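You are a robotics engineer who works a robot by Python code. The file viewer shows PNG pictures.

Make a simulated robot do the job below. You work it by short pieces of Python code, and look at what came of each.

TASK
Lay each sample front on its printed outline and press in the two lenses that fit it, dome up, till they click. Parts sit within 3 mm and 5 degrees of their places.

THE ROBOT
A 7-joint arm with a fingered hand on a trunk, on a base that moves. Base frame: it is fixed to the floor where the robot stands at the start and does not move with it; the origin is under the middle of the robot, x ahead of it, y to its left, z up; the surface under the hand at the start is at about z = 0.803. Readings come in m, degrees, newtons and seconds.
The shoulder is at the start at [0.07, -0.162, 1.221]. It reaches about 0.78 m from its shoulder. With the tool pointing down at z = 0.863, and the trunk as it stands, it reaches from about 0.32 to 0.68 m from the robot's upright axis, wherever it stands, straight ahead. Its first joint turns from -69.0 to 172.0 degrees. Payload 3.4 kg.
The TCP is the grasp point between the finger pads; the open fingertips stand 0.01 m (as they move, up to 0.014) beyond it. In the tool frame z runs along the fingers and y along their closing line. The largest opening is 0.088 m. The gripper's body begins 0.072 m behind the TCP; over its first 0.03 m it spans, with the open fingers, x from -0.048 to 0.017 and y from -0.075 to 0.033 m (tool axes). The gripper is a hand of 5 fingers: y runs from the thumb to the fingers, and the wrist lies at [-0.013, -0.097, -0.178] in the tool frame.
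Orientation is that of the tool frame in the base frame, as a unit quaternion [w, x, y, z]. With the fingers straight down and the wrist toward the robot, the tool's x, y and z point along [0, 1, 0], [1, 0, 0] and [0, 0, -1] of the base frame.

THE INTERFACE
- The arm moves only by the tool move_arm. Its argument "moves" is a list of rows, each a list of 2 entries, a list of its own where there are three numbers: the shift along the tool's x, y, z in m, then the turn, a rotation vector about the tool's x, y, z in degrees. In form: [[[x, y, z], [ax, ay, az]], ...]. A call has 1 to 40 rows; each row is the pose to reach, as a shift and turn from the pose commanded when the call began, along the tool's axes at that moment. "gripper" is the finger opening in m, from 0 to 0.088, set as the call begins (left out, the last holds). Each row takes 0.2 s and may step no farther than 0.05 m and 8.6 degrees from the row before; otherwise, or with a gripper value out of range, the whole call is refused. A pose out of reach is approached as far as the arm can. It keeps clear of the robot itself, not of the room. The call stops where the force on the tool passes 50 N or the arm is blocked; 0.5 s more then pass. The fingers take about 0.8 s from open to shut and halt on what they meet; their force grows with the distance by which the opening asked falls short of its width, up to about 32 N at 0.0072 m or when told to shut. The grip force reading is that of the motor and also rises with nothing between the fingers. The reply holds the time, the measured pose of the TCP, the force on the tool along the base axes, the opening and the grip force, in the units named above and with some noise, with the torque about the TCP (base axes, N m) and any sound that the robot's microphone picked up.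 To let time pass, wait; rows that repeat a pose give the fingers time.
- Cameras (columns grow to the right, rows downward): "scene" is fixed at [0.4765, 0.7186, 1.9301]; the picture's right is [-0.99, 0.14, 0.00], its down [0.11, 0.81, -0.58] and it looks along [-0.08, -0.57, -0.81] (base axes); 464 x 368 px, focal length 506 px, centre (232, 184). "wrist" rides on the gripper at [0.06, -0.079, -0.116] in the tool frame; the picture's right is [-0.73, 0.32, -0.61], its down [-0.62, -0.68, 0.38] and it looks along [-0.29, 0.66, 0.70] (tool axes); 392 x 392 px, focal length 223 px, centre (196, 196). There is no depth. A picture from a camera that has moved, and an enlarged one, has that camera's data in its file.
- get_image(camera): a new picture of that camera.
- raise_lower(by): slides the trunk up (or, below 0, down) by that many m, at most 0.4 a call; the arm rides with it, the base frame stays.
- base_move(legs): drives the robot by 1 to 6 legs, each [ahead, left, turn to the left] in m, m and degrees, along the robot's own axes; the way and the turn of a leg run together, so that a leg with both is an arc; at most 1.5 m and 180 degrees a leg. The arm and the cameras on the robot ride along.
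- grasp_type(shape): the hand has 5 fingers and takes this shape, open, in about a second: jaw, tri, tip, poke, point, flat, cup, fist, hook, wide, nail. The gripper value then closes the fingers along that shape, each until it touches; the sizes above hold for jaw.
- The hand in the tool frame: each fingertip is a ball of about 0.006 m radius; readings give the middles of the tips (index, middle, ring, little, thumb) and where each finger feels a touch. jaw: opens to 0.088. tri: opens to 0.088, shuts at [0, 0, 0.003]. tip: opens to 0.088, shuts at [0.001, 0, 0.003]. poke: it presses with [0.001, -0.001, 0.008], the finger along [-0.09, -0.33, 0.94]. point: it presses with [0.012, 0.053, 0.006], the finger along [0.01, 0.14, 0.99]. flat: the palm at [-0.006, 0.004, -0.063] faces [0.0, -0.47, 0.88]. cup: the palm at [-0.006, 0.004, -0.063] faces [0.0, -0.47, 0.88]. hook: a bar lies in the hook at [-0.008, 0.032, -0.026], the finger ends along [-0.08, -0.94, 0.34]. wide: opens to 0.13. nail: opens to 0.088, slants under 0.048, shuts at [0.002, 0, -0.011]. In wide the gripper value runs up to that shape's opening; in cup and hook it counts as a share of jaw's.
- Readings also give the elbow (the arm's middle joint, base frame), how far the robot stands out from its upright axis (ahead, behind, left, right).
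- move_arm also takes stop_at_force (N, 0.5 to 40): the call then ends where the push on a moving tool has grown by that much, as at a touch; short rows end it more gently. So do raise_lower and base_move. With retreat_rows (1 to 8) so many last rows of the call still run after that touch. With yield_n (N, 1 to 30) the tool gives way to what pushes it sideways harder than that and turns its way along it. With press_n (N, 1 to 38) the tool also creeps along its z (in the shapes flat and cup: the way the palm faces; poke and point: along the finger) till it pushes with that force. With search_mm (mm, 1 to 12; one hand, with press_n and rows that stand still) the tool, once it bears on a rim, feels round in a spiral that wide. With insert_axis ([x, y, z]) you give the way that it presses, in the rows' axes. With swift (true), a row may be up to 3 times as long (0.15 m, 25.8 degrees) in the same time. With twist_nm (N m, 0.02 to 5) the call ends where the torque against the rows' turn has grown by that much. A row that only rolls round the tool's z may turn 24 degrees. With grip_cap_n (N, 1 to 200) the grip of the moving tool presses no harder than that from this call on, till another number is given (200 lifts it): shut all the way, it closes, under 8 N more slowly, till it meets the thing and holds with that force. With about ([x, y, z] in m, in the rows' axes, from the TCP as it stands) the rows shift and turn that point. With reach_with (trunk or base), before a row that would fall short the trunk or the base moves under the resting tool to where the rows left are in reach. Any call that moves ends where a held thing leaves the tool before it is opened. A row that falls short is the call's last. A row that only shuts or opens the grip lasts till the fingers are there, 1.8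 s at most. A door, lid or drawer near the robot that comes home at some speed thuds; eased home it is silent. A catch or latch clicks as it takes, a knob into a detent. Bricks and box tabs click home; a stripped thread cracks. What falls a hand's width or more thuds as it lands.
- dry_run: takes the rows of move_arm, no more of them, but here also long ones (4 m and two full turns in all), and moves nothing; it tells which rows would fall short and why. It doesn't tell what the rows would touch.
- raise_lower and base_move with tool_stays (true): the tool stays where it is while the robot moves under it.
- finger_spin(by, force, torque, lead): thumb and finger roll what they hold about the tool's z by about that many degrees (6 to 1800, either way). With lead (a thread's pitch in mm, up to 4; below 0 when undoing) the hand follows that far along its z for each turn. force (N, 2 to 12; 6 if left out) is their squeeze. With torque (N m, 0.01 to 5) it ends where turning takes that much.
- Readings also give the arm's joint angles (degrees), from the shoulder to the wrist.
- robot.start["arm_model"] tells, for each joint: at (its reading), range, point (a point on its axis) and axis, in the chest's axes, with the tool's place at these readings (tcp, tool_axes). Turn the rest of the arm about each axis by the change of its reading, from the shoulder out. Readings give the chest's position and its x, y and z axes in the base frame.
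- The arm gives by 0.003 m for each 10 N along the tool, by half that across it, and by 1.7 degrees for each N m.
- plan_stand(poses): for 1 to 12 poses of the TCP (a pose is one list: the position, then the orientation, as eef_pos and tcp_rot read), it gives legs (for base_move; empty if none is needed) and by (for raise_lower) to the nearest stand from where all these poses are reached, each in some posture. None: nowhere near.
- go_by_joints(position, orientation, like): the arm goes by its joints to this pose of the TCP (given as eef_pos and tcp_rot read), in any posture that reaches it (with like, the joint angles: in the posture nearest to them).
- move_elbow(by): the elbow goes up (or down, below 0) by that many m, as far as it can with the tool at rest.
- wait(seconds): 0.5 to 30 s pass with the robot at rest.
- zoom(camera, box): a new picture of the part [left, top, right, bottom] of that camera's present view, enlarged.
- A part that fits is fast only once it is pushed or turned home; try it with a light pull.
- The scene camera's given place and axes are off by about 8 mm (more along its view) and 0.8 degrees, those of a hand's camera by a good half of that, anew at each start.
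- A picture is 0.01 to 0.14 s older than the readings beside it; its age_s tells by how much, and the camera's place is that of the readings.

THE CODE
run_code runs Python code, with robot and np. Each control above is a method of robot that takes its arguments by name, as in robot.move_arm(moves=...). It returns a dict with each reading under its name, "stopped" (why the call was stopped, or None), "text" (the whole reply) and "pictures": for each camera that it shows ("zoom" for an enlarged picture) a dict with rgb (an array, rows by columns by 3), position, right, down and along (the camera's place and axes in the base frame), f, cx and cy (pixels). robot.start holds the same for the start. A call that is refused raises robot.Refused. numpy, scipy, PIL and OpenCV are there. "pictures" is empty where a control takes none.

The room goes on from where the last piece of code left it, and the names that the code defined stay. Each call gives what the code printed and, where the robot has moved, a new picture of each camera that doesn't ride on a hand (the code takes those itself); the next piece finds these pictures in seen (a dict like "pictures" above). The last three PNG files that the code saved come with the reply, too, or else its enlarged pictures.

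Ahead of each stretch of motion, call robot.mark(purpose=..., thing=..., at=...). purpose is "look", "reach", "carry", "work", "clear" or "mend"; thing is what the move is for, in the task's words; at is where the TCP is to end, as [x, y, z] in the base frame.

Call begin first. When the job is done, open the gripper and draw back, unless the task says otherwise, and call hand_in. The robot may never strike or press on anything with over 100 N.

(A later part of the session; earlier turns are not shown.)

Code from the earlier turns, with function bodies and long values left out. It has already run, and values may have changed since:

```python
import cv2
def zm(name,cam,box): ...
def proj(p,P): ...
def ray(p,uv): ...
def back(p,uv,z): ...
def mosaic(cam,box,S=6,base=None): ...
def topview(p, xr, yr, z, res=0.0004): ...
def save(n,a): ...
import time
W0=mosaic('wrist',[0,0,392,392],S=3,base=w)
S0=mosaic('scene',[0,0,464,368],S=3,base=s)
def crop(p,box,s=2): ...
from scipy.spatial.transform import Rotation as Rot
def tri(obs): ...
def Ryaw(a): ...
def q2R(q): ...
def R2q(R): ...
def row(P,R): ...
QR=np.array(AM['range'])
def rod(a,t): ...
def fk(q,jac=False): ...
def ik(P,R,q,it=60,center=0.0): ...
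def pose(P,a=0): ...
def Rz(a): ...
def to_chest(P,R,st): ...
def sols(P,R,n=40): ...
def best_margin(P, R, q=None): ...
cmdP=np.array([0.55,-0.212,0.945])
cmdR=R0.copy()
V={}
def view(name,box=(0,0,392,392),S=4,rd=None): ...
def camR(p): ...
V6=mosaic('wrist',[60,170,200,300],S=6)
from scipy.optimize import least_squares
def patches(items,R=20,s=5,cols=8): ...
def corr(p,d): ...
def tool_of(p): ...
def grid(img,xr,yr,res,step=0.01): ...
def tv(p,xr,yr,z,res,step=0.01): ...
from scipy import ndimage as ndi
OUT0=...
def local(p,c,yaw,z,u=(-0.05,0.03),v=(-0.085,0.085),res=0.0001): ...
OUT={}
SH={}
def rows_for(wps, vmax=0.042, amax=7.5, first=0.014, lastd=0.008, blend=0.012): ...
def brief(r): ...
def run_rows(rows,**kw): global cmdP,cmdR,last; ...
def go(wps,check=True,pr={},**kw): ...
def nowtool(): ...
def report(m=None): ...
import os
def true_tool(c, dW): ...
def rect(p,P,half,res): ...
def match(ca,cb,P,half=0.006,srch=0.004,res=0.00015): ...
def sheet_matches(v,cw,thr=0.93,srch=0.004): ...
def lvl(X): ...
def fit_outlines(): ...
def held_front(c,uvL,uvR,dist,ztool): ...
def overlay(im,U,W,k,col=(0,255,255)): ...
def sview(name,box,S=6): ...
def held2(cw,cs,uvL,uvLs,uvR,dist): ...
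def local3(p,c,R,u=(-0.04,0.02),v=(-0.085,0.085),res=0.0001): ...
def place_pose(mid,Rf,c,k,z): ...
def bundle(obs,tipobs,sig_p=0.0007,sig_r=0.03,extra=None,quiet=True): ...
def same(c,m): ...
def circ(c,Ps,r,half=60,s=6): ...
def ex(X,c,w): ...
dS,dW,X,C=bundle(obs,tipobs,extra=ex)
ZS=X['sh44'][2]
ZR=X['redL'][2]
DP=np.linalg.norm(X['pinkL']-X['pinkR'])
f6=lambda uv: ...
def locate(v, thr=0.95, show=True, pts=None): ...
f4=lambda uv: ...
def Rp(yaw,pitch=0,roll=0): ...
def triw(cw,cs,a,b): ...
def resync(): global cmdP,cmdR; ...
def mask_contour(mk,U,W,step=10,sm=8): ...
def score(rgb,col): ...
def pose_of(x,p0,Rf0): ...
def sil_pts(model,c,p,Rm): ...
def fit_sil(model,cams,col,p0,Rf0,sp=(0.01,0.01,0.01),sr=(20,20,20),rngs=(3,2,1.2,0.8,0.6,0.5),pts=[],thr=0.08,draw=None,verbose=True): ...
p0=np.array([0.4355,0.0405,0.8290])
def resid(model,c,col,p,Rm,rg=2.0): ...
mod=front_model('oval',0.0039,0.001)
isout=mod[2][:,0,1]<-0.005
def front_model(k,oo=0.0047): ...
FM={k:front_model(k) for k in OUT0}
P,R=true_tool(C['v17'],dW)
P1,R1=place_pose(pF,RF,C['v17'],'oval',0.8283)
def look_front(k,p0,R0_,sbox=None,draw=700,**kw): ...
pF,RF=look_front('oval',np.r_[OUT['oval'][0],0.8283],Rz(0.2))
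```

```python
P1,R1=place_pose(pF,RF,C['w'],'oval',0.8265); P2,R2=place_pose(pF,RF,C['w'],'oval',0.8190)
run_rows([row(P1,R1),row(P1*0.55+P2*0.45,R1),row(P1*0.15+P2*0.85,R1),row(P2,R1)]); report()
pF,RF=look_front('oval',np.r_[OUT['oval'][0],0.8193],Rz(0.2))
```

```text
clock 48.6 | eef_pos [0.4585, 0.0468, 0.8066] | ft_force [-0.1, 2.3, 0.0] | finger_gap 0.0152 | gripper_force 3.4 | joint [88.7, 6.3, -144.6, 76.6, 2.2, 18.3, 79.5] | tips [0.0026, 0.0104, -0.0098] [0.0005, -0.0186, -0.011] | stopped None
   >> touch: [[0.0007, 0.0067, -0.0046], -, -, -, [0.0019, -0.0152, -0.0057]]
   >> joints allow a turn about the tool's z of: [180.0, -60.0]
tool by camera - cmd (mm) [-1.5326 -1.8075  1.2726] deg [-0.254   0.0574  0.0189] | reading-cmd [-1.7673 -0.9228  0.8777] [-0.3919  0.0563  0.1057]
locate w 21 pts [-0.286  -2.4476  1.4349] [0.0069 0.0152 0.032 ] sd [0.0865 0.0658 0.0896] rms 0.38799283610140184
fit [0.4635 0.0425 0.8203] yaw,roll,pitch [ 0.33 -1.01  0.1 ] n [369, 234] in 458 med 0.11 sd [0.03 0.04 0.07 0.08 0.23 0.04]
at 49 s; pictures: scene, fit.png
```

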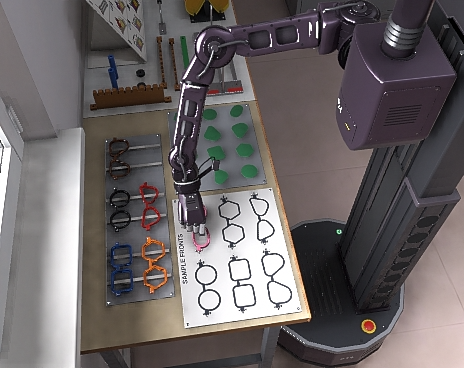

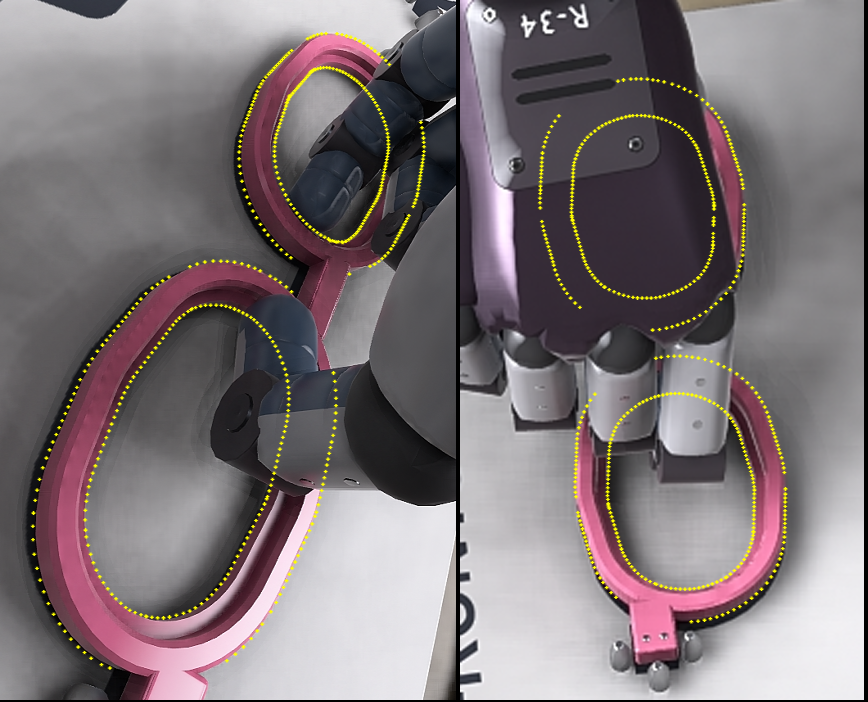

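```python
robot.mark(purpose='clear',thing='pink sample front',at=[float(cmdP[0]),float(cmdP[1]),0.86])
run_rows([row(cmdP,cmdR)],gripper=0.036)
go([(cmdP+[0,0,0.03],cmdR)],pr=dict(first=0.005,lastd=0.012)); report()
pF,RF=look_front('oval',np.r_[OUT['oval'][0],ZS+0.006],Rz(0.2))
print('sill',tri([(same(C['s0'],S0),np.array([250.,385])),(C['v1'],np.array([985.,290]))]),tri([(same(C['s0'],S0),np.array([250.,385])),(same(C['v0'],W0),np.array([447.,236]))]))
print(tri([(same(C['v0'],W0),np.array([432.,262])),(C['v1'],np.array([915.,355])),(C['v2'],np.array([1283.,98]))]))
```

```text
clock 49.9 | eef_pos [0.4586, 0.0469, 0.8085] | ft_force [0.0, -0.3, 0.8] | finger_gap 0.0366 | gripper_force 0.0 | joint [88.8, 6.4, -144.7, 76.8, 2.2, 18.3, 79.5] | tips [0.001, 0.0239, -0.0094] [0.0015, -0.0252, -0.0115] | stopped None
   >> mean force: [0.16, 0.6, -0.12]
   >> joints allow a turn about the tool's z of: [180.0, -60.0]
clock 51.2 | eef_pos [0.4597, 0.0473, 0.8353] | ft_force [0.3, -0.8, -0.4] | finger_gap 0.0366 | gripper_force 0.1 | joint [91.6, 7.9, -143.0, 79.9, -4.2, 18.3, 86.2] | tips [0.001, 0.0239, -0.0094] [0.0015, -0.0252, -0.0115] | stopped None
   >> joints allow a turn about the tool's z of: [180.0, -70.0]
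tool by camera - cmd (mm) [-0.9566 -2.7043 -1.0898] deg [-0.1996  0.0992 -0.0945] | reading-cmd [-0.5673 -0.4228 -0.4223] [-0.2744 -0.0551 -0.0088]
locate w 24 pts [ 0.7605 -2.2619  1.6722] [ 0.0215 -0.0118 -0.0392] sd [0.0995 0.0891 0.0896] rms 0.3156522528997668
fit [0.4638 0.0426 0.8174] yaw,roll,pitch [ 0.35 -0.14  0.07] n [461, 274] in 623 med 0.07 sd [0.03 0.03 0.06 0.07 0.2  0.04]
sill (array([ 0.7139, -0.1787,  0.9791]), array([0.0016, 0.0016])) (array([ 0.7141, -0.1791,  0.9767]), array([0.0003, 0.0003]))
(array([ 0.7192, -0.179 ,  0.9544]), array([0.0002, 0.0004, 0.0002]))
at 51 s; pictures: scene, fit.png
```

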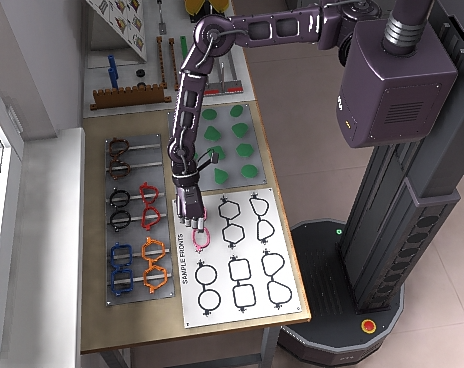

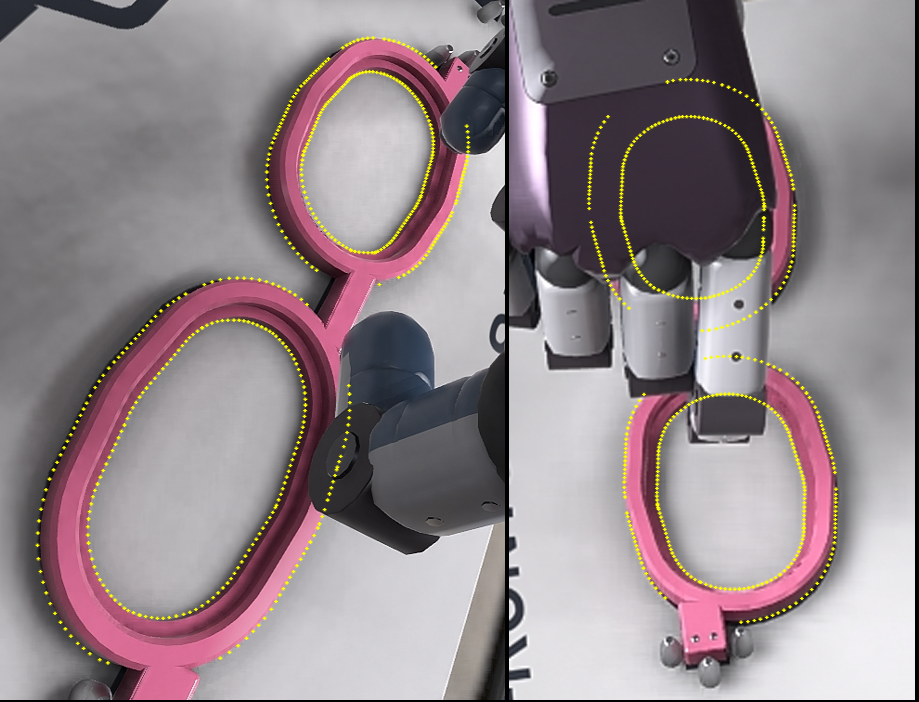

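```python
vs=['v1','v2','v3','v4','v6','v7','v9','v10','v11','v12','v13','v14','v15','v16','v17','w']
wt=dict(v1=1,v2=1,v3=1,v4=.6,v6=.5,v7=.5,v9=.5,v10=.5,v11=.6,v12=.7,v13=.7,v14=.7,v15=.6,v16=.6,v17=.7,w=1.2)
def f(x,show=False):
    d=np.r_[x[:3],dW[3:]]; tw=x[3:6]; r=[]
    for v in vs:
        c=dict(C[v]); c['position']=c['position']+tw; P,R=true_tool(c,d)
        e1=P-tool_of(V[v])[0]; e2=P-np.array(V[v]['rd']['eef_pos'])
        if show: print(v,np.round(e1*1e3,1),np.round(e2*1e3,1))
        r+=list(wt[v]*e1/0.0009)+list(wt[v]*e2/0.0009)
    for v,t in (('v15',[0.0039,0.0194,-0.0055]),('v16',[0.0033,0.0082,-0.0055])):
        P,R=true_tool(C[v],d); r.append(((P+R@t)[2]-(ZS-0.0002))/0.0005)
    P,R=true_tool(C['v15'],d); P0,_=true_tool(C['v15'],dW); r.append((0.8077+(P-P0)[2]-(ZS-0.0002))/0.0007)
    return np.array(r)
s=least_squares(f,np.r_[dW[:3],0,0,0],x_scale=1e-3); f(s.x,True); print(s.x*1e3,dW[:3]*1e3,np.sqrt(np.diag(np.linalg.inv(s.jac.T@s.jac)))*1e3)
d=np.r_[s.x[:3],dW[3:]]
for v in ['v4','w']: P,R=true_tool(C[v],d); P0,_=true_tool(C[v],dW); print('tool shift in tool axes',R.T@(P-P0)*1e3)
xs=s.x
```

```text
v1 [ 0.6  0.8 -0.1] [ 0.1 -0.1 -0.2]
v2 [ 1.5  0.1 -0.2] [-0.5  0.2 -0.4]
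v3 [0.2 0.6 0.3] [ 1.2 -0.8 -0.1]
v4 [-0.5 -0.8 -0. ] [-0.6 -0.3 -0.1]
v6 [ 1.2  0.3 -0. ] [0.  0.4 0.8]
v7 [-0.8  0.3  0.1] [-0.2 -0.9 -0. ]
v9 [-1.5 -0.4 -0.1] [-0.3 -0.4  0.3]
v10 [-0.6  0.9  0.4] [-1.1  0.   0.2]
v11 [ 0.  -0.4 -0.7] [ 0.  -0.4 -0.2]
v12 [ 0.1 -0.3 -0.6] [-0.3 -0.4  0.6]
v13 [-0.7  0.8 -0.1] [-1.8 -0.3 -0.2]
v14 [ 0.1  0.1 -0.4] [-1.3  0.3  0.3]
v15 [ 0.2 -0.   0.5] [-0.4 -0.3 -0.1]
v16 [0.2 0.3 0.5] [-0.4  0.  -0. ]
v17 [ 0.2  0.4 -0. ] [-1.7 -0.9  1.3]
w [0.5 1.1 0.3] [ 0.2 -1.2 -0.4]
[-1.9749  1.6936  2.5904  1.7574 -0.5192 -1.8157] [-1.7124  1.3453  0.2115] [0.3211 0.3272 0.3232 0.3279 0.328  0.3811]
tool shift in tool axes [ 0.7167 -1.2402 -1.9487]
tool shift in tool axes [ 0.7167 -1.2402 -1.9487]
at 51 s; pictures: none, as the robot has not moved
```

```python
tw=xs[3:6]; dW=np.r_[xs[:3],dW[3:]]
Cs=camR(V['s0']); dS=np.r_[dS[:3]+Cs.T@tw,dS[3:]]
for v in C: C[v]=dict(C[v]); C[v]['position']=C[v]['position']+tw
for n in X: X[n]=X[n]+tw
for k in OUT: OUT[k]=(OUT[k][0]+tw[:2],OUT[k][1])
ZS+=tw[2]; ZR+=tw[2]; print(ZS,ZR,C['s0']['position']-corr(V['s0'],dS)['position'])
PLACED={'oval':(pF+tw,RF)}
# fronts on the rack
RACK={}
for k,c in dict(square=(0.663,0.139),round=(0.664,-0.0315),avi=(0.665,-0.2015),hex=(0.586,0.138),cat=(0.586,-0.032)).items():
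    print(k,end=' '); RACK[k]=fit_sil(FM[k],[C['s0']],k,np.r_[c,ZR+0.0003],Rz(0.2),sp=(0.01,0.01,0.00005),sr=(0.05,0.05,5))
# lenses: first guess by matching the printed holes to the green blobs
xr,yr,res=[0.26,0.52],[-0.38,-0.06],0.0002
T=topview(C['s0'],xr,yr,0.820,res); mk=score(T,'lens')>0.12
lab,n=ndi.label(ndi.binary_fill_holes(mk)); LENS=[]
HC={(k,i):mask_contour(SH[k]['H'][i],SH[k]['U'],SH[k]['W'],step=8,sm=5) for k in OUT0 for i in (0,1)}
def polar(p,n=360):
    a=np.arctan2(p[:,1],p[:,0]); o=np.argsort(a); return np.interp(np.linspace(-np.pi,np.pi,n,endpoint=False),a[o],np.linalg.norm(p,axis=1)[o],period=2*np.pi)
for l in range(1,n+1):
    m_=lab==l
    if m_.sum()<15000: continue
    ii,jj=np.nonzero(m_); c=np.array([xr[1]-ii.mean()*res,yr[1]-jj.mean()*res])
    ct=max(cv2.findContours(m_.astype(np.uint8),cv2.RETR_EXTERNAL,cv2.CHAIN_APPROX_NONE)[0],key=len)[:,0]
    pr=polar(np.stack([xr[1]-ct[:,1]*res,yr[1]-ct[:,0]*res],1)-c); best=[]
    for (k,i),(p,nn) in HC.items():
        t=polar(p-SH[k]['cen'][i]); e=[(np.std(pr-np.roll(t,a)),a,np.mean(pr-t)) for a in range(-180,180)]
        e2=min(e,key=lambda z:z[0]+abs(z[1])*1e-6); best.append((round(e2[0]*1e3,2),k,i,e2[1],round(e2[2]*1e3,2)))
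    best.sort(); print(c,[tuple(float(x) if not isinstance(x,str) else x for x in b) for b in best[:3]]); LENS.append(dict(c=c,k=best[0][1],i=best[0][2],yaw=best[0][3]))
save('c1',grid(topview(C['s0'],xr,yr,0.820,0.00025),xr,yr,0.00025,0.02))
```

```text
0.8087909923857716 0.8205929428291188 [-0.  0. -0.]
square fit [0.6631 0.1381 0.8209] yaw,roll,pitch [0.18 0.   0.01] n [610] in 343 med 0.17 sd [0.03 0.05 0.05 0.04 0.05 0.04]
round fit [ 0.6636 -0.0314  0.8209] yaw,roll,pitch [ 0.19 -0.   -0.  ] n [335] in 145 med 0.25 sd [0.04 0.06 0.05 0.04 0.05 0.07]
avi fit [ 0.6644 -0.2022  0.8209] yaw,roll,pitch [0.12 0.03 0.01] n [564] in 265 med 0.21 sd [0.03 0.07 0.05 0.04 0.05 0.05]
hex fit [0.5849 0.1376 0.8209] yaw,roll,pitch [ 0.13  0.01 -0.  ] n [528] in 206 med 0.27 sd [0.04 0.05 0.05 0.04 0.05 0.06]
cat fit [ 0.5858 -0.0321  0.8209] yaw,roll,pitch [0.31 0.03 0.  ] n [505] in 230 med 0.23 sd [0.03 0.06 0.05 0.04 0.05 0.05]
[ 0.4676 -0.3266] [(0.44, 'hex', 1.0, 40.0, 0.43), (0.45, 'hex', 0.0, 40.0, 0.41), (1.01, 'round', 1.0, 0.0, 2.09)]
[ 0.4669 -0.1022] [(0.37, 'square', 0.0, -20.0, 0.25), (0.37, 'square', 1.0, -20.0, 0.25), (2.6, 'oval', 1.0, -19.0, 3.78)]
[ 0.4672 -0.2518] [(0.22, 'oval', 0.0, 18.0, 0.33), (0.23, 'oval', 1.0, 18.0, 0.34), (2.49, 'cat', 0.0, 31.0, 0.55)]
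[ 0.4573 -0.1778] [(0.26, 'cat', 0.0, 10.0, 0.23), (1.47, 'avi', 0.0, 128.0, -3.13), (1.68, 'cat', 1.0, -18.0, 0.27)]
[ 0.3872 -0.2498] [(0.34, 'avi', 0.0, -25.0, 0.39), (1.48, 'cat', 0.0, -143.0, 3.74), (1.83, 'avi', 1.0, -149.0, 0.39)]
[ 0.3852 -0.1773] [(0.29, 'square', 1.0, 12.0, 0.31), (0.3, 'square', 0.0, 12.0, 0.31), (2.62, 'round', 0.0, 5.0, 2.79)]
[ 0.3858 -0.3269] [(0.4, 'round', 0.0, 0.0, 0.39), (0.41, 'round', 1.0, 0.0, 0.4), (1.05, 'hex', 1.0, 13.0, -1.27)]
[ 0.3835 -0.0973] [(0.27, 'cat', 1.0, -15.0, 0.27), (1.54, 'avi', 1.0, -132.0, -3.11), (1.63, 'cat', 0.0, 13.0, 0.23)]
[ 0.3052 -0.2551] [(0.32, 'avi', 1.0, 18.0, 0.22), (1.15, 'cat', 1.0, 136.0, 3.61), (1.97, 'cat', 0.0, 165.0, 3.57)]
[ 0.3035 -0.1777] [(0.37, 'hex', 1.0, 15.0, 0.39), (0.38, 'hex', 0.0, 15.0, 0.37), (0.99, 'round', 0.0, 0.0, 2.04)]
[ 0.3033 -0.1029] [(0.29, 'round', 0.0, 0.0, 0.32), (0.3, 'round', 1.0, 0.0, 0.33), (1.02, 'hex', 0.0, 0.0, -1.35)]
[ 0.304  -0.3294] [(0.37, 'oval', 0.0, -32.0, 0.24), (0.39, 'oval', 1.0, -32.0, 0.25), (2.57, 'cat', 1.0, 134.0, 0.5)]
at 51 s; pictures: c1.png
```

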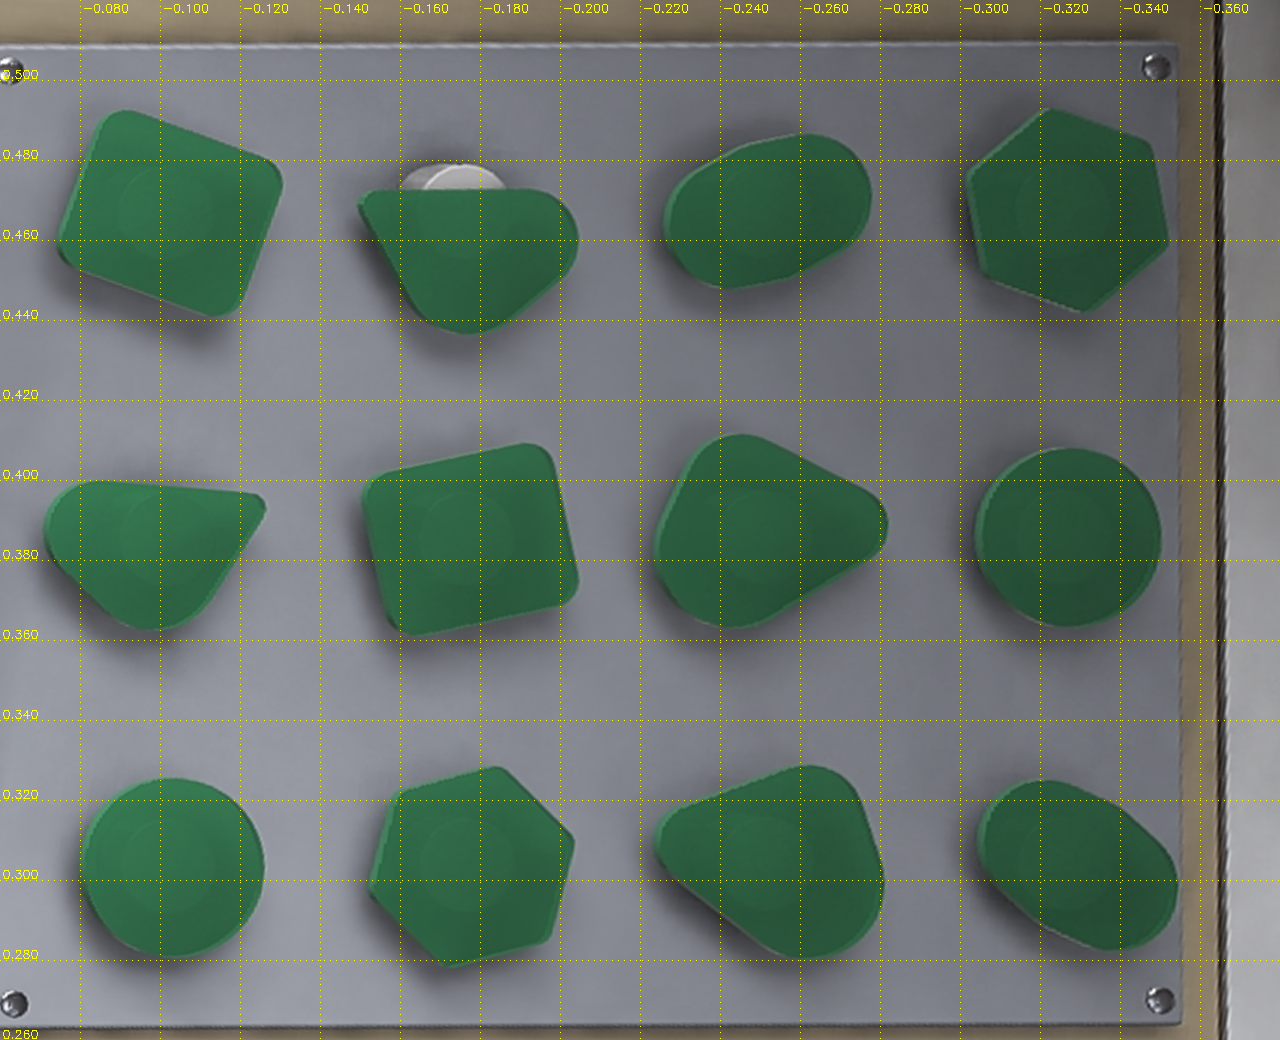

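```python
def score(rgb,col):
    f=rgb.astype(np.float32); r,g,b=f[...,0],f[...,1],f[...,2]; m=f.mean(2)+25
    if col=='lens': return cv2.GaussianBlur(np.clip((g-r)/110.,-0.05,0.9)*np.clip(100/(m+5),0.6,1.6),(0,0),0.8)
    s={'oval':(r-g)/m,'cat':(r-g)/m,'hex':(r-b)/m,'avi':(r-b)/m,'square':(b-r)/m,'round':np.clip((60-f.max(2))/50,0,0.6)}[col]
    return cv2.GaussianBlur(np.clip(s,-0.05,0.3 if col!='round' else 0.6),(0,0),0.8)
def lens_model(k,i,o=0.0,t=0.002):
    p,n=HC[(k,i)]; p=p-SH[k]['cen'][i]+n*o
    return p,n,np.tile([[0,0],[0,-t]],(len(p),1,1))
def sees(c,P,m=60):
    uv=proj(c,P); return (P-c['position'])@c['along']>0 and m<uv[0]<c['rgb'].shape[1]-m and m<uv[1]<c['rgb'].shape[0]-m
for j,vs_ in ((2,['s0','v0']),(0,['s0','v0']),(6,['s0','v0']),(1,['s0','v4']),(3,['s0','v0','v1'])):
    L=LENS[j]
    for o,t in ((0,0.002),(-0.0003,0.002),(-0.0003,0.003)):
        print(j,L['k'],o,t,end=' '); fit_sil(lens_model(L['k'],L['i'],o,t),[C[v] for v in vs_],'lens',np.r_[L['c'],0.820],Rz(L['yaw']),draw=600 if j==3 else None)
a=V['v4']['rgb'][1200:1640,1380:1650]; b=V['v1']['rgb'][1240:1568,0:300]
save('c1',np.hstack([cv2.resize(a,None,fx=2.3,fy=2.3,interpolation=cv2.INTER_CUBIC)[:984],cv2.resize(b,None,fx=3,fy=3,interpolation=cv2.INTER_CUBIC)]))
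```

```text
2 oval 0 0.002 fit [ 0.4676 -0.2556  0.8165] yaw,roll,pitch [20.78  1.7   4.42] n [165, 160] in 252 med 0.07 sd [0.04 0.05 0.09 0.22 0.42 0.24]
2 oval -0.0003 0.002 fit [ 0.4672 -0.2555  0.8172] yaw,roll,pitch [20.1   0.92  0.28] n [165, 160] in 288 med 0.08 sd [0.03 0.05 0.09 0.26 0.43 0.23]
2 oval -0.0003 0.003 fit [ 0.4673 -0.2556  0.8174] yaw,roll,pitch [20.34  1.88  1.05] n [165, 160] in 267 med 0.08 sd [0.04 0.05 0.09 0.26 0.55 0.27]
0 hex 0 0.002 fit [ 0.4679 -0.331   0.816 ] yaw,roll,pitch [39.8   1.83  1.67] n [180, 180] in 254 med 0.12 sd [0.04 0.06 0.12 0.23 0.28 0.24]
0 hex -0.0003 0.002 fit [ 0.4676 -0.3307  0.8169] yaw,roll,pitch [40.18  0.33  0.11] n [180, 180] in 314 med 0.07 sd [0.03 0.05 0.09 0.19 0.22 0.2 ]
0 hex -0.0003 0.003 fit [ 0.4677 -0.3308  0.8171] yaw,roll,pitch [40.07  1.2  -0.1 ] n [180, 180] in 292 med 0.09 sd [0.05 0.05 0.1  0.19 0.29 0.22]
6 round 0 0.002 fit [ 0.3854 -0.3309  0.8168] yaw,roll,pitch [-2.27  0.45  0.48] n [161, 155] in 240 med 0.09 sd [0.04 0.06 0.11 0.23 0.35 0.64]
6 round -0.0003 0.002 fit [ 0.3854 -0.3309  0.8168] yaw,roll,pitch [-0.18 -0.13  0.47] n [161, 155] in 231 med 0.07 sd [0.04 0.05 0.1  0.19 0.34 2.15]
6 round -0.0003 0.003 fit [ 0.3854 -0.331   0.8172] yaw,roll,pitch [-5.61  1.28  0.49] n [161, 155] in 234 med 0.08 sd [0.05 0.05 0.1  0.19 0.39 2.12]
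1 square 0 0.002 fit [ 0.4671 -0.105   0.8172] yaw,roll,pitch [-20.09  -0.04   2.97] n [206, 188] in 225 med 0.13 sd [0.05 0.09 0.07 0.12 0.12 0.2 ]
1 square -0.0003 0.002 fit [ 0.4668 -0.1057  0.8162] yaw,roll,pitch [-19.83  -0.3   -0.19] n [206, 204] in 349 med 0.07 sd [0.04 0.09 0.07 0.08 0.12 0.17]
1 square -0.0003 0.003 fit [ 0.467  -0.106   0.8164] yaw,roll,pitch [-20.04   0.74   0.55] n [206, 205] in 320 med 0.08 sd [0.05 0.08 0.07 0.08 0.14 0.19]
3 cat 0 0.002 fit [ 0.4573 -0.1811  0.8172] yaw,roll,pitch [10.11  1.79  1.06] n [171, 85, 116] in 257 med 0.09 sd [0.03 0.07 0.11 0.18 0.5  0.12]
3 cat -0.0003 0.002 fit [ 0.4575 -0.1812  0.8169] yaw,roll,pitch [10.06  0.41  1.13] n [171, 86, 118] in 302 med 0.07 sd [0.03 0.05 0.08 0.2  0.39 0.12]
3 cat -0.0003 0.003 fit [ 0.4575 -0.1813  0.8174] yaw,roll,pitch [10.05  1.94  1.42] n [171, 85, 118] in 279 med 0.08 sd [0.03 0.06 0.1  0.18 0.43 0.12]
at 51 s; pictures: fit.png, c1.png
```

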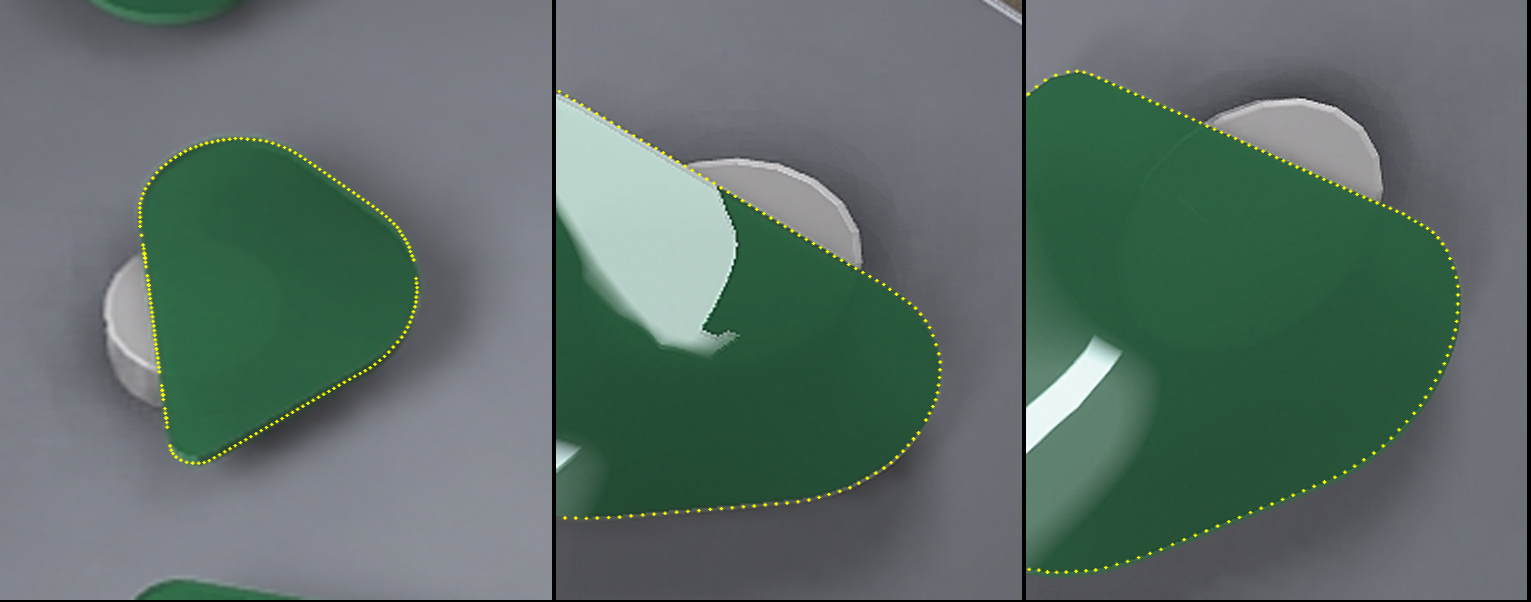

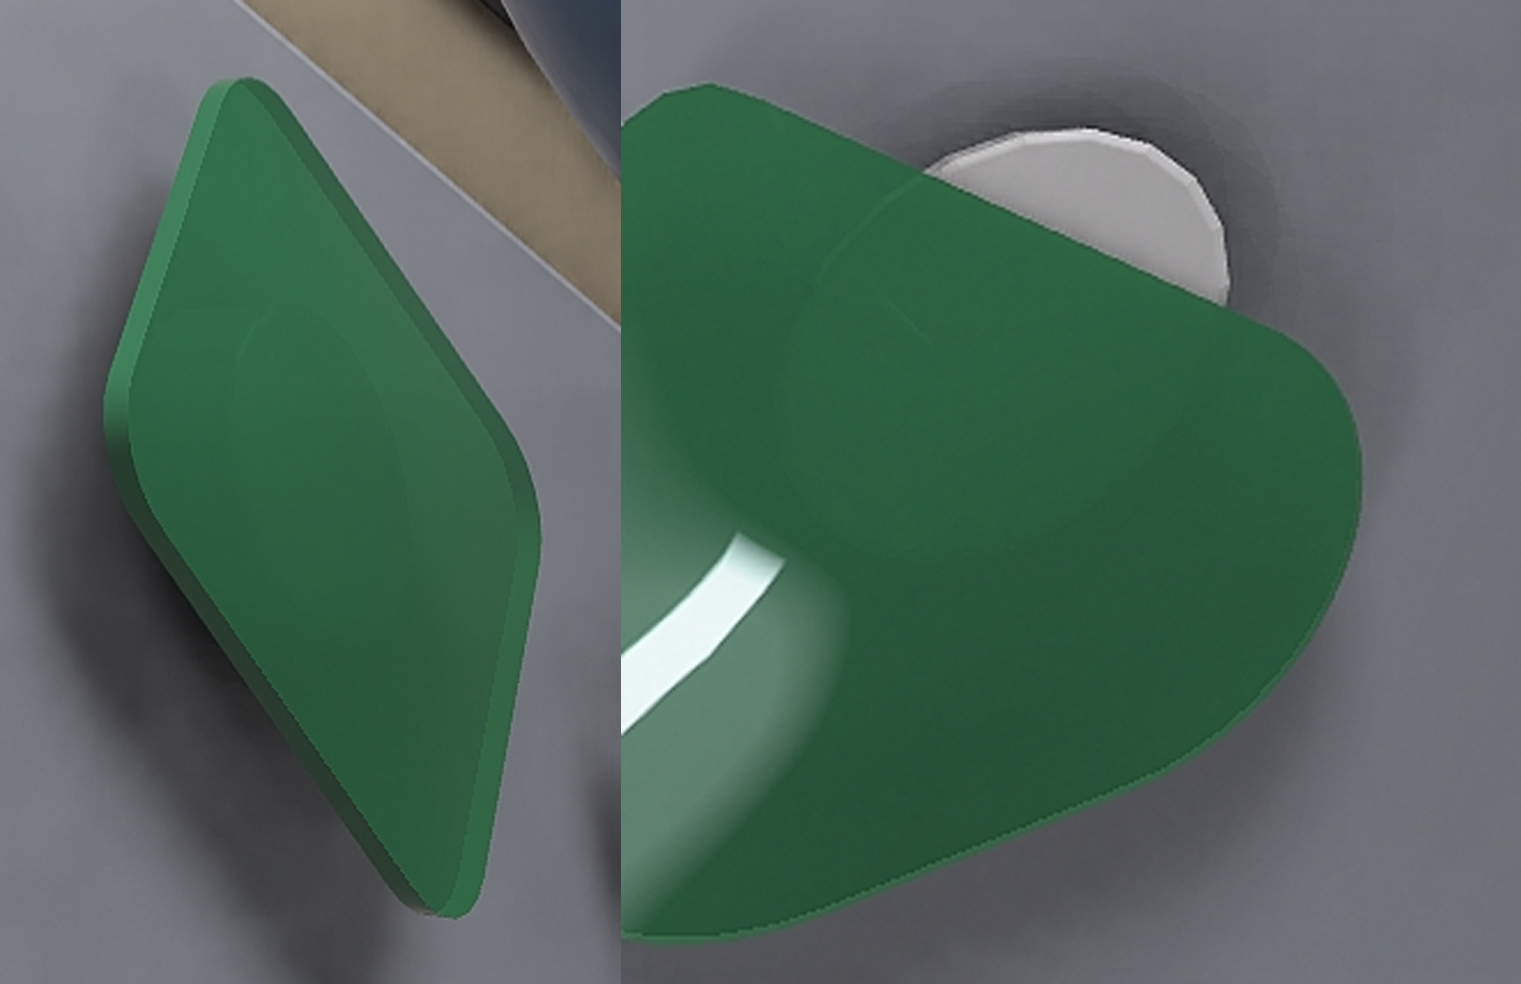

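```python
for L in LENS:
    L['p'],L['R']=fit_sil(lens_model(L['k'],L['i'],-0.0003,0.0022),[C['s0']],'lens',np.r_[L['c']-[0,0.0033],0.8168],Rz(L['yaw']),sp=(0.01,0.01,0.00003),sr=(0.05,0.05,5 if L['k']!='round' else 0.01),verbose=False)
    L['yaw']=Rot.from_matrix(L['R']).as_euler('ZXY',degrees=True)[0]; print(L['k'],L['i'],L['p'],round(L['yaw'],1))
def grasps(k,i):
    p,n,_=lens_model(k,i,-0.0003); out=[]
    for a in np.arange(-90,90,1.0):
        d=np.array([np.cos(np.radians(a)),np.sin(np.radians(a))]); t=np.array([-d[1],d[0]]); best=None
        for off in np.arange(-0.006,0.0061,0.0005):
            s=p@t-off; ends=[]
            for sg in (1,-1):
                j=np.argmin(abs(s)+(sg*(p@d)<0)*1); ends.append((p[j]@d,np.degrees(np.arccos(np.clip(sg*n[j]@d,-1,1)))))
            c=max(ends[0][1],ends[1][1])+abs(off)*700
            if best is None or c<best[0]: best=(c,off,ends)
        out.append((a,)+best)
    return out
for k,i in [('cat',0),('cat',1),('avi',0),('avi',1),('oval',0),('hex',0),('square',0)]:
    G=grasps(k,i); c=np.array([g_[1] for g_ in G])
    print(k,i,[(int(G[j][0]),round(float(G[j][1]),1),'off %.1f'%(G[j][2]*1e3),'w %.1f mid %.1f'%((G[j][3][0][0]-G[j][3][1][0])*1e3,(G[j][3][0][0]+G[j][3][1][0])*500)) for j in range(180) if c[j]<12 and c[j]<=min(c[(j+d)%180] for d in range(-8,9))])
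def best_margin(P,R):
    q=np.array([60,30,-100,90,20,-30,60.]); res=[]
    for seq in ([-100,-120,-138],[-75,-50,-20,10]):
        qq=q.copy()
        for j3 in seq:
            qq[2]=j3
            for k in range(25):
                p,r,pt,J=fk(qq,True); e=np.r_[P-p,Rot.from_matrix(R@r.T).as_rotvec()*0.3]
                if np.linalg.norm(e)<5e-4: break
                J[3:]*=0.3;J[:,2]=0
                dq=J.T@np.linalg.solve(J@J.T+1e-4*np.eye(6),e); dq*=min(1,0.4/np.abs(dq).max()); qq=qq+np.degrees(dq)
            if np.linalg.norm(e)<1e-3:
                m=np.minimum(qq-QR[:,0],QR[:,1]-qq); m[3]=min(m[3],qq[3]-20); m[2]+=15
                me=(-0.2-pt[3][1])*200+10+max(0,pt[3][0]-0.22)*150
                res.append((min(m.min(),me),qq.copy(),pt[3]))
    return max(res,key=lambda t:t[0]) if res else (-99,None,None)
def Rl(yaw,lean=0): return Ryaw(yaw)@Rot.from_euler('y',-lean,degrees=True).as_matrix()
print(Rl(90,15))
```

```text
hex 1 [ 0.4674 -0.3307  0.8168] 40.2
square 0 [ 0.4667 -0.1054  0.8168] -19.8
oval 0 [ 0.4671 -0.2555  0.8168] 20.1
cat 0 [ 0.4574 -0.1815  0.8168] 10.0
avi 0 [ 0.3868 -0.2536  0.8168] -24.7
square 1 [ 0.3848 -0.1808  0.8168] 12.2
round 0 [ 0.3853 -0.331   0.8168] 0.0
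cat 1 [ 0.3834 -0.1005  0.8168] -14.1
avi 1 [ 0.3043 -0.2586  0.8168] 18.2
hex 1 [ 0.3028 -0.1811  0.8168] 15.2
round 0 [ 0.3025 -0.106   0.8168] -0.0
oval 0 [ 0.3032 -0.3334  0.8168] -33.6
cat 0 [(-75, 2.8, 'off -3.5', 'w 45.1 mid 3.3'), (-11, 1.3, 'off 0.0', 'w 35.9 mid -2.8'), (65, 5.1, 'off -5.0', 'w 54.5 mid 2.5')]
cat 1 [(-67, 5.1, 'off 6.0', 'w 54.4 mid 2.3'), (8, 0.6, 'off -0.5', 'w 35.8 mid -2.8'), (74, 3.5, 'off 3.5', 'w 45.0 mid 3.2')]
avi 0 [(-80, 11.3, 'off 5.5', 'w 52.4 mid 3.8'), (-55, 3.9, 'off -2.5', 'w 57.7 mid 2.4'), (-2, 3.8, 'off 2.5', 'w 47.2 mid -2.8'), (25, 4.6, 'off 5.5', 'w 48.2 mid 0.3'), (58, 2.9, 'off -2.0', 'w 45.2 mid 3.0')]
avi 1 [(-56, 1.5, 'off 1.0', 'w 45.1 mid 3.1'), (-23, 4.4, 'off -6.0', 'w 48.2 mid 0.1'), (0, 3.9, 'off -5.0', 'w 47.3 mid -2.6'), (50, 3.5, 'off 4.0', 'w 57.8 mid 2.1')]
oval 0 [(-86, 1.3, 'off 0.0', 'w 51.4 mid -0.0'), (-9, 0.1, 'off 0.0', 'w 34.4 mid 0.0'), (8, 0.7, 'off -0.5', 'w 34.4 mid 0.0')]
hex 0 [(-90, 6.4, 'off 0.0', 'w 51.6 mid 0.0'), (-60, 0.3, 'off 0.0', 'w 45.5 mid 0.0'), (-30, 3.0, 'off 0.0', 'w 51.4 mid -0.0'), (2, 1.1, 'off 0.5', 'w 45.9 mid 0.0'), (30, 3.2, 'off 0.0', 'w 51.5 mid 0.0'), (60, 0.5, 'off 0.0', 'w 45.6 mid 0.0')]
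square 0 [(-90, 1.0, 'off 0.0', 'w 47.6 mid 0.0'), (-51, 2.2, 'off 0.0', 'w 57.6 mid 0.0'), (0, 0.2, 'off 0.0', 'w 41.6 mid -0.0'), (51, 4.3, 'off 0.0', 'w 57.6 mid 0.1')]
[[-0.9659  0.      0.2588]
 [ 0.      1.     -0.    ]
 [-0.2588  0.     -0.9659]]
at 51 s; pictures: none, as the robot has not moved
```

```python
fk_keys={}
for k,ln in (('avi',15),('round',15),('square',15),('hex',0),('cat',0)):
    u={'avi':0.0,'cat':-0.006}.get(k,-0.009)
    fk_keys[k+'P']=(RACK[k][0]+[u,0,-0.013],Rl(90,ln)); fk_keys[k+'D']=(np.r_[OUT[k][0]+[u,0],0.805],Rl(90,ln))
print(' '*22,' '.join('%7s'%k for k in fk_keys))
for bx,by in ((0,0),(0,0.08),(0,-0.06)):
  for h in (30,45,60):
    for dz in (-0.06,0.0):
        st=(bx,by,h,dz)
        print('%-22s'%str(st),' '.join('%7d'%round(best_margin(*to_chest(P,R,st))[0]) for P,R in fk_keys.values()))
```

```text
aviP    aviD  roundP  roundD squareP squareD    hexP    hexD    catP    catD
(0, 0, 30, -0.06)           19      17      38      41      35      26      43      17      35       3
(0, 0, 30, 0.0)            -99      24      33      46      21      35      38      26      34      14
(0, 0, 45, -0.06)           19       9      38      31      48      17      46      12      33      -1
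(0, 0, 45, 0.0)            -99      18      35      40      38      27      45      21      33      10
(0, 0, 60, -0.06)           11       2      50      24      52      10      44      10      45      -2
(0, 0, 60, 0.0)            -99      13      42      33      46      20      42      20      45       9
(0, 0.08, 30, -0.06)       -99       6      34      30      42      16      42      16      27       2
(0, 0.08, 30, 0.0)         -99      16      27      39      31      25      36      26      29      13
(0, 0.08, 45, -0.06)       -99      -1      28      23      48       8      42      14      14       1
(0, 0.08, 45, 0.0)         -99      10      33      32      43      18      41      23      30      12
(0, 0.08, 60, -0.06)       -99      -5      38      18      26       4      24      15      34       4
(0, 0.08, 60, 0.0)         -99       6      30      27      47      14      55      25      31      14
(0, -0.06, 30, -0.06)       28      24      39      42      23      37      40      20      40       7
(0, -0.06, 30, 0.0)         15      27      32      40      -5      37      27      30      35      17
(0, -0.06, 45, -0.06)       26      19      44      40      42      27      48      14      41       1
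(0, -0.06, 45, 0.0)         22      23      43      46      30      35      43      23      39      12
(0, -0.06, 60, -0.06)       28      11      14      31      52      18      49      10      24      -2
(0, -0.06, 60, 0.0)         16      17      46      40      41      28      46      20      52       9
at 51 s; pictures: none, as the robot has not moved
```

```python
OPT={('cat',0):[105,-11],('cat',1):[8,74],('avi',0):[58,25],('avi',1):[0,124,50],('oval',0):[8.5,90],('oval',1):[8.5,90],('hex',0):[0,60,120],('hex',1):[0,60,120],('square',0):[0,90],('square',1):[0,90],('round',0):[30,60],('round',1):[30,60]}
def seat(k,i,pose=None):
    c,yw=OUT[k]
    if pose is not None: c=pose[0][:2]; yw=Rot.from_matrix(pose[1]).as_euler('ZXY',degrees=True)[0]
    return np.r_[c+Rz(yw)[:2,:2]@SH[k]['cen'][i],ZS+0.0063],yw
LENS[0]['yaw']-=60; LENS[0]['R']=Rz(LENS[0]['yaw'])
sts=[(0,-0.05,45,0.0),(0,-0.05,45,0.07),(0,-0.05,35,0.0),(0,-0.05,35,0.07),(0,0.1,15,0.07)]
for j,L in enumerate(LENS):
    for a in OPT[(L['k'],L['i'])]:
        s=''
        for st in sts:
            m1=best_margin(*to_chest(L['p'],Ryaw(a+L['yaw']),st))[0]
            m2=[best_margin(*to_chest(seat(L['k'],i)[0]+[0,0,0.008],Ryaw(a),st))[0] for i in ((L['i'],) if L['k'] in('cat','avi') else (0,1))]
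            s+=' | %3d %-8s'%(round(m1),','.join('%d'%round(m) for m in m2))
        print('%2d %-6s %d a=%5.0f'%(j,L['k'],L['i'],a),s)
```

```text
0 hex    1 a=    0  |  24 -10,-12  |   2 -4,-2    |  30 -6,-12   |  28 0,2      |  58 11,14   
 0 hex    1 a=   60  | -20 14,11    | -21 28,25    | -18 19,14    | -20 32,27    |  21 32,33   
 0 hex    1 a=  120  |  22 32,28    |  19 44,40    |   5 37,31    |  23 49,44    | -99 42,39   
 1 square 0 a=    0  |   2 8,1      |   9 10,4     |   2 11,5     |   8 11,7     |  23 6,1     
 1 square 0 a=   90  |  33 43,32    |  27 44,45    |  35 42,39    |  47 37,43    |  43 38,44   
 2 oval   0 a=    8  |  24 7,7      |   7 12,12    |  33 10,9     |  34 14,13    |  53 21,26   
 2 oval   0 a=   90  |   5 37,35    |  30 50,47    |  20 43,38    |  23 50,51    | -99 49,43   
 3 cat    0 a=  105  |  17 14       |  28 27       |  32 18       |  30 31       |  12 31      
 3 cat    0 a=  -11  |  17 -12      |  25 -6       |  18 -14      |  26 -13      |  46 -1      
 4 avi    0 a=   58  |  24 19       |  15 22       |  22 22       |  32 22       |  58 24      
 4 avi    0 a=   25  |  15 6        |  17 7        |  14 9        |  26 9        |  45 2       
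 5 square 1 a=    0  |  10 8,1      |  22 10,4     |  10 11,5     |  24 11,7     |  38 6,1     
 5 square 1 a=   90  |  34 43,32    |  47 44,45    |  28 42,39    |  36 37,43    |  30 38,44   
 6 round  0 a=   30  |  -1 24,23    |  -3 26,24    |  16 24,24    |   6 29,25    |  49 29,30   
 6 round  0 a=   60  |  -4 42,39    |  -6 44,44    |  -3 42,42    | -10 36,43    |  30 37,43   
 7 cat    1 a=    8  |   1 -7       |  15 7        |   2 -1       |   6 6        |  25 16      
 7 cat    1 a=   74  |  15 3        |  29 18       |  16 6        |  29 20       |  43 25      
 8 avi    1 a=    0  |   7 -6       |  13 -5       |  11 -2       |  23 -3       |  15 -3      
 8 avi    1 a=  124  |  24 31       |   3 43       |  32 37       |  35 42       |  18 42      
 8 avi    1 a=   50  |  24 4        |  23 10       |  24 9        |  25 13       |  48 20      
 9 hex    1 a=    0  |   3 -10,-12  |  13 -4,-2    |   3 -6,-12   |  18 0,2      |  31 11,14   
 9 hex    1 a=   60  |  17 14,11    |  30 28,25    |  15 19,14    |  29 32,27    |  47 32,33   
 9 hex    1 a=  120  |  24 32,28    |  23 44,40    |  24 37,31    |  37 49,44    |  32 42,39   
10 round  0 a=   30  |   1 24,23    |  16 26,24    |   1 24,24    |  16 29,25    |  25 29,30   
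10 round  0 a=   60  |   6 42,39    |  21 44,44    |   6 42,42    |  20 36,43    |  33 37,43   
11 oval   0 a=    8  | -12 7,7      |  -3 12,12    |   7 10,9     |  10 14,13    |  12 21,26   
11 oval   0 a=   90  |  11 37,35    |   9 50,47    |  12 43,38    |  11 50,51    |  37 49,43
at 51 s; pictures: none, as the robot has not moved
```

```python
robot.mark(purpose='reach',thing='orange (hexagonal) sample front',at=[0.576,0.138,0.807])
r=robot.base_move(legs=[[-0.018,-0.048,40]],tool_stays=True); last=r; print(r['text']); report()
view('w',box=(0,40,330,392),S=4); os.remove('w.png'); locate('w'); P,R=true_tool(C['w'],dW); print(P,P-last['eef_pos'])
```

```text
clock: 57.4
eef_pos: [0.4628, 0.0395, 0.8343]
tcp_rot: [-0.003, -0.022, 1.0, -0.002]
ft_force: [-0.3, -0.5, -0.3]
torque: [0.02, 0.02, 0.03]
finger_gap: 0.0366
gripper_force: 0.0
shape: nail
fingertips: [[0.001, 0.0239, -0.0094], [-0.0071, -0.0024, -0.0397], [-0.0211, -0.0059, -0.0475], [-0.0304, -0.0071, -0.0527], [0.0015, -0.0252, -0.0115]]
joint angles: [96.7, 57.4, -148.2, 105.1, -74.6, 2.2, 150.1]
elbow: [0.4525, -0.2162, 1.2216]
trunk travel left (down, up): [-0.711, 0.229]
robot x, y, heading: [-0.0016, -0.0473, 38.9]
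stands out: [0.47, 0.261, 0.261, 0.492]
chest position: [0.001, -0.0512, 1.2253]
chest axes: [[0.7771, 0.6293, -0.0006], [-0.6293, 0.7771, 0.0022], [0.0018, -0.0014, 1.0]]
tool by camera - cmd (mm) [  1.3337 -10.2313  -1.8424] deg [ 0.0851  0.0527 -0.7261] | reading-cmd [ 2.5327 -8.2228 -1.4223] [ 0.0639  0.0673 -0.8115]
locate w 24 pts [ 0.5958 -0.3175 -0.2135] [0.0226 0.0256 0.0172] sd [0.119  0.0815 0.1064] rms 0.4000915401035844
[0.4618 0.0378 0.8346] [-0.001  -0.0017  0.0003]
at 57 s; pictures: scene, 1173_zoom.png, 1174_zoom.png, 1175_zoom.png
```

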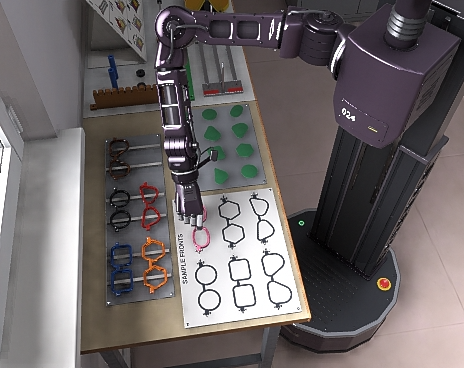

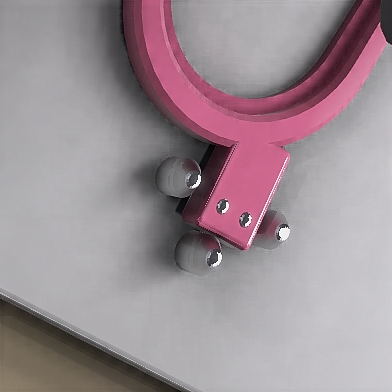

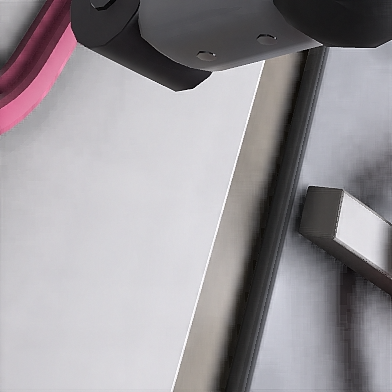

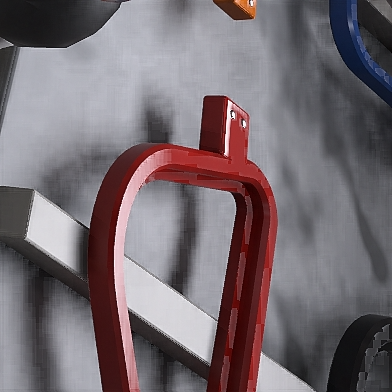

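```python
def sync(n=10,show=True):
    global cmdP,cmdR
    tips=np.array(last['fingertips']); rg=np.random.default_rng(1); D=[];O=[]
    for i in range(n):
        d=rg.uniform(-1,1,3)*[0.06,0.06,0.02]-[0,0,0.04]
        r=robot.dry_run(moves=[[list(map(float,d)),[0,0,0]]]); D.append(d); O.append(r['fingertips at the last pose, as now bent (base frame)'])
    A=(np.array(D)[:,None,:]+tips[None]).reshape(-1,3); B=np.array(O).reshape(-1,3)
    Rr,rs=Rot.align_vectors(B-B.mean(0),A-A.mean(0)); R=Rr.as_matrix(); P=B.mean(0)-R@A.mean(0)
    if show: print('sync: change',(P-cmdP)*1e3,Rot.from_matrix(R@cmdR.T).as_rotvec(degrees=True),'reading-cmd',(last['eef_pos']-P)*1e3,'rms %.2f'%(rs/np.sqrt(len(A))*1e3))
    cmdP,cmdR=P,R
t0=time.time(); sync(); print(time.time()-t0)
def wview(name='w',box=(0,40,330,392),S=4):
    w=robot.get_image(camera='wrist')['pictures']['wrist']; m=mosaic('wrist',list(box),S=S,base=w); m['rd']={k:v for k,v in last.items() if k!='pictures'}
    V[name]=m; C[name]=corr(m,dW); return m
UG={'avi':0.0005,'cat':-0.006,'hex':-0.009,'round':-0.009,'square':-0.009}
def front_grasp(k,pose,lean,h):
    # nail tips at height h over the front's underside; tips' middle on the neck
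    p,Rm=pose; yw=Rot.from_matrix(Rm).as_euler('ZXY',degrees=True)[0]; R=Rl(90+yw,lean)
    g=p+Rz(yw)@[UG[k],0,0]; g[2]=ZR-0.0063+h
    return g-R@np.array([0.0015,-0.0005,-0.0055]),R
def hover_front(k,lean,via=None):
    P,R=front_grasp(k,RACK[k],lean,0.018)
    wps=(via or [])+[(P,R)]
    go(wps,gripper=0.033,pr=dict(first=0.014,lastd=0.01)); report()
    wview(); p,Rm=fit_sil(FM[k],[C['w']],k,*RACK[k],sp=(0.003,0.003,0.0007),sr=(0.1,0.1,1),draw=800)
    print('seen - known',(p-RACK[k][0])*1e3)
    return p,Rm
pF,RF=hover_front('hex',0,via=[([0.53,0.095,0.842],Rl(91))])
```

```text
sync: change [ 1.2437 -8.402  -1.2741] [ 0.3028  0.1184 -0.6223] reading-cmd [ 1.289   0.1792 -0.1482] rms 0.81
1.3254225254058838
clock 59.3 | eef_pos [0.5771, 0.1392, 0.8256] | ft_force [0.6, -0.2, -0.3] | finger_gap 0.033 | gripper_force 0.0 | joint [73.7, 42.9, -109.9, 63.5, -50.3, 28.9, 122.5] | tips [0.0011, 0.0233, -0.01] [0.001, -0.023, -0.011] | stopped None
   >> joints allow a turn about the tool's z of: [10.0, -30.0]
tool by camera - cmd (mm) [-1.451   1.3089 -1.0829] deg [-0.116  -0.0668 -0.0929] | reading-cmd [-0.3356  1.1052 -1.1929] [-0.2292 -0.0003 -0.0147]
fit [0.5857 0.1386 0.821 ] yaw,roll,pitch [ 0.1  -0.03  0.07] n [423] in 311 med 0.12 sd [0.05 0.07 0.12 0.07 0.09 0.05]
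seen - known [0.74   1.0373 0.1028]
at 59 s; pictures: scene, fit.png
```

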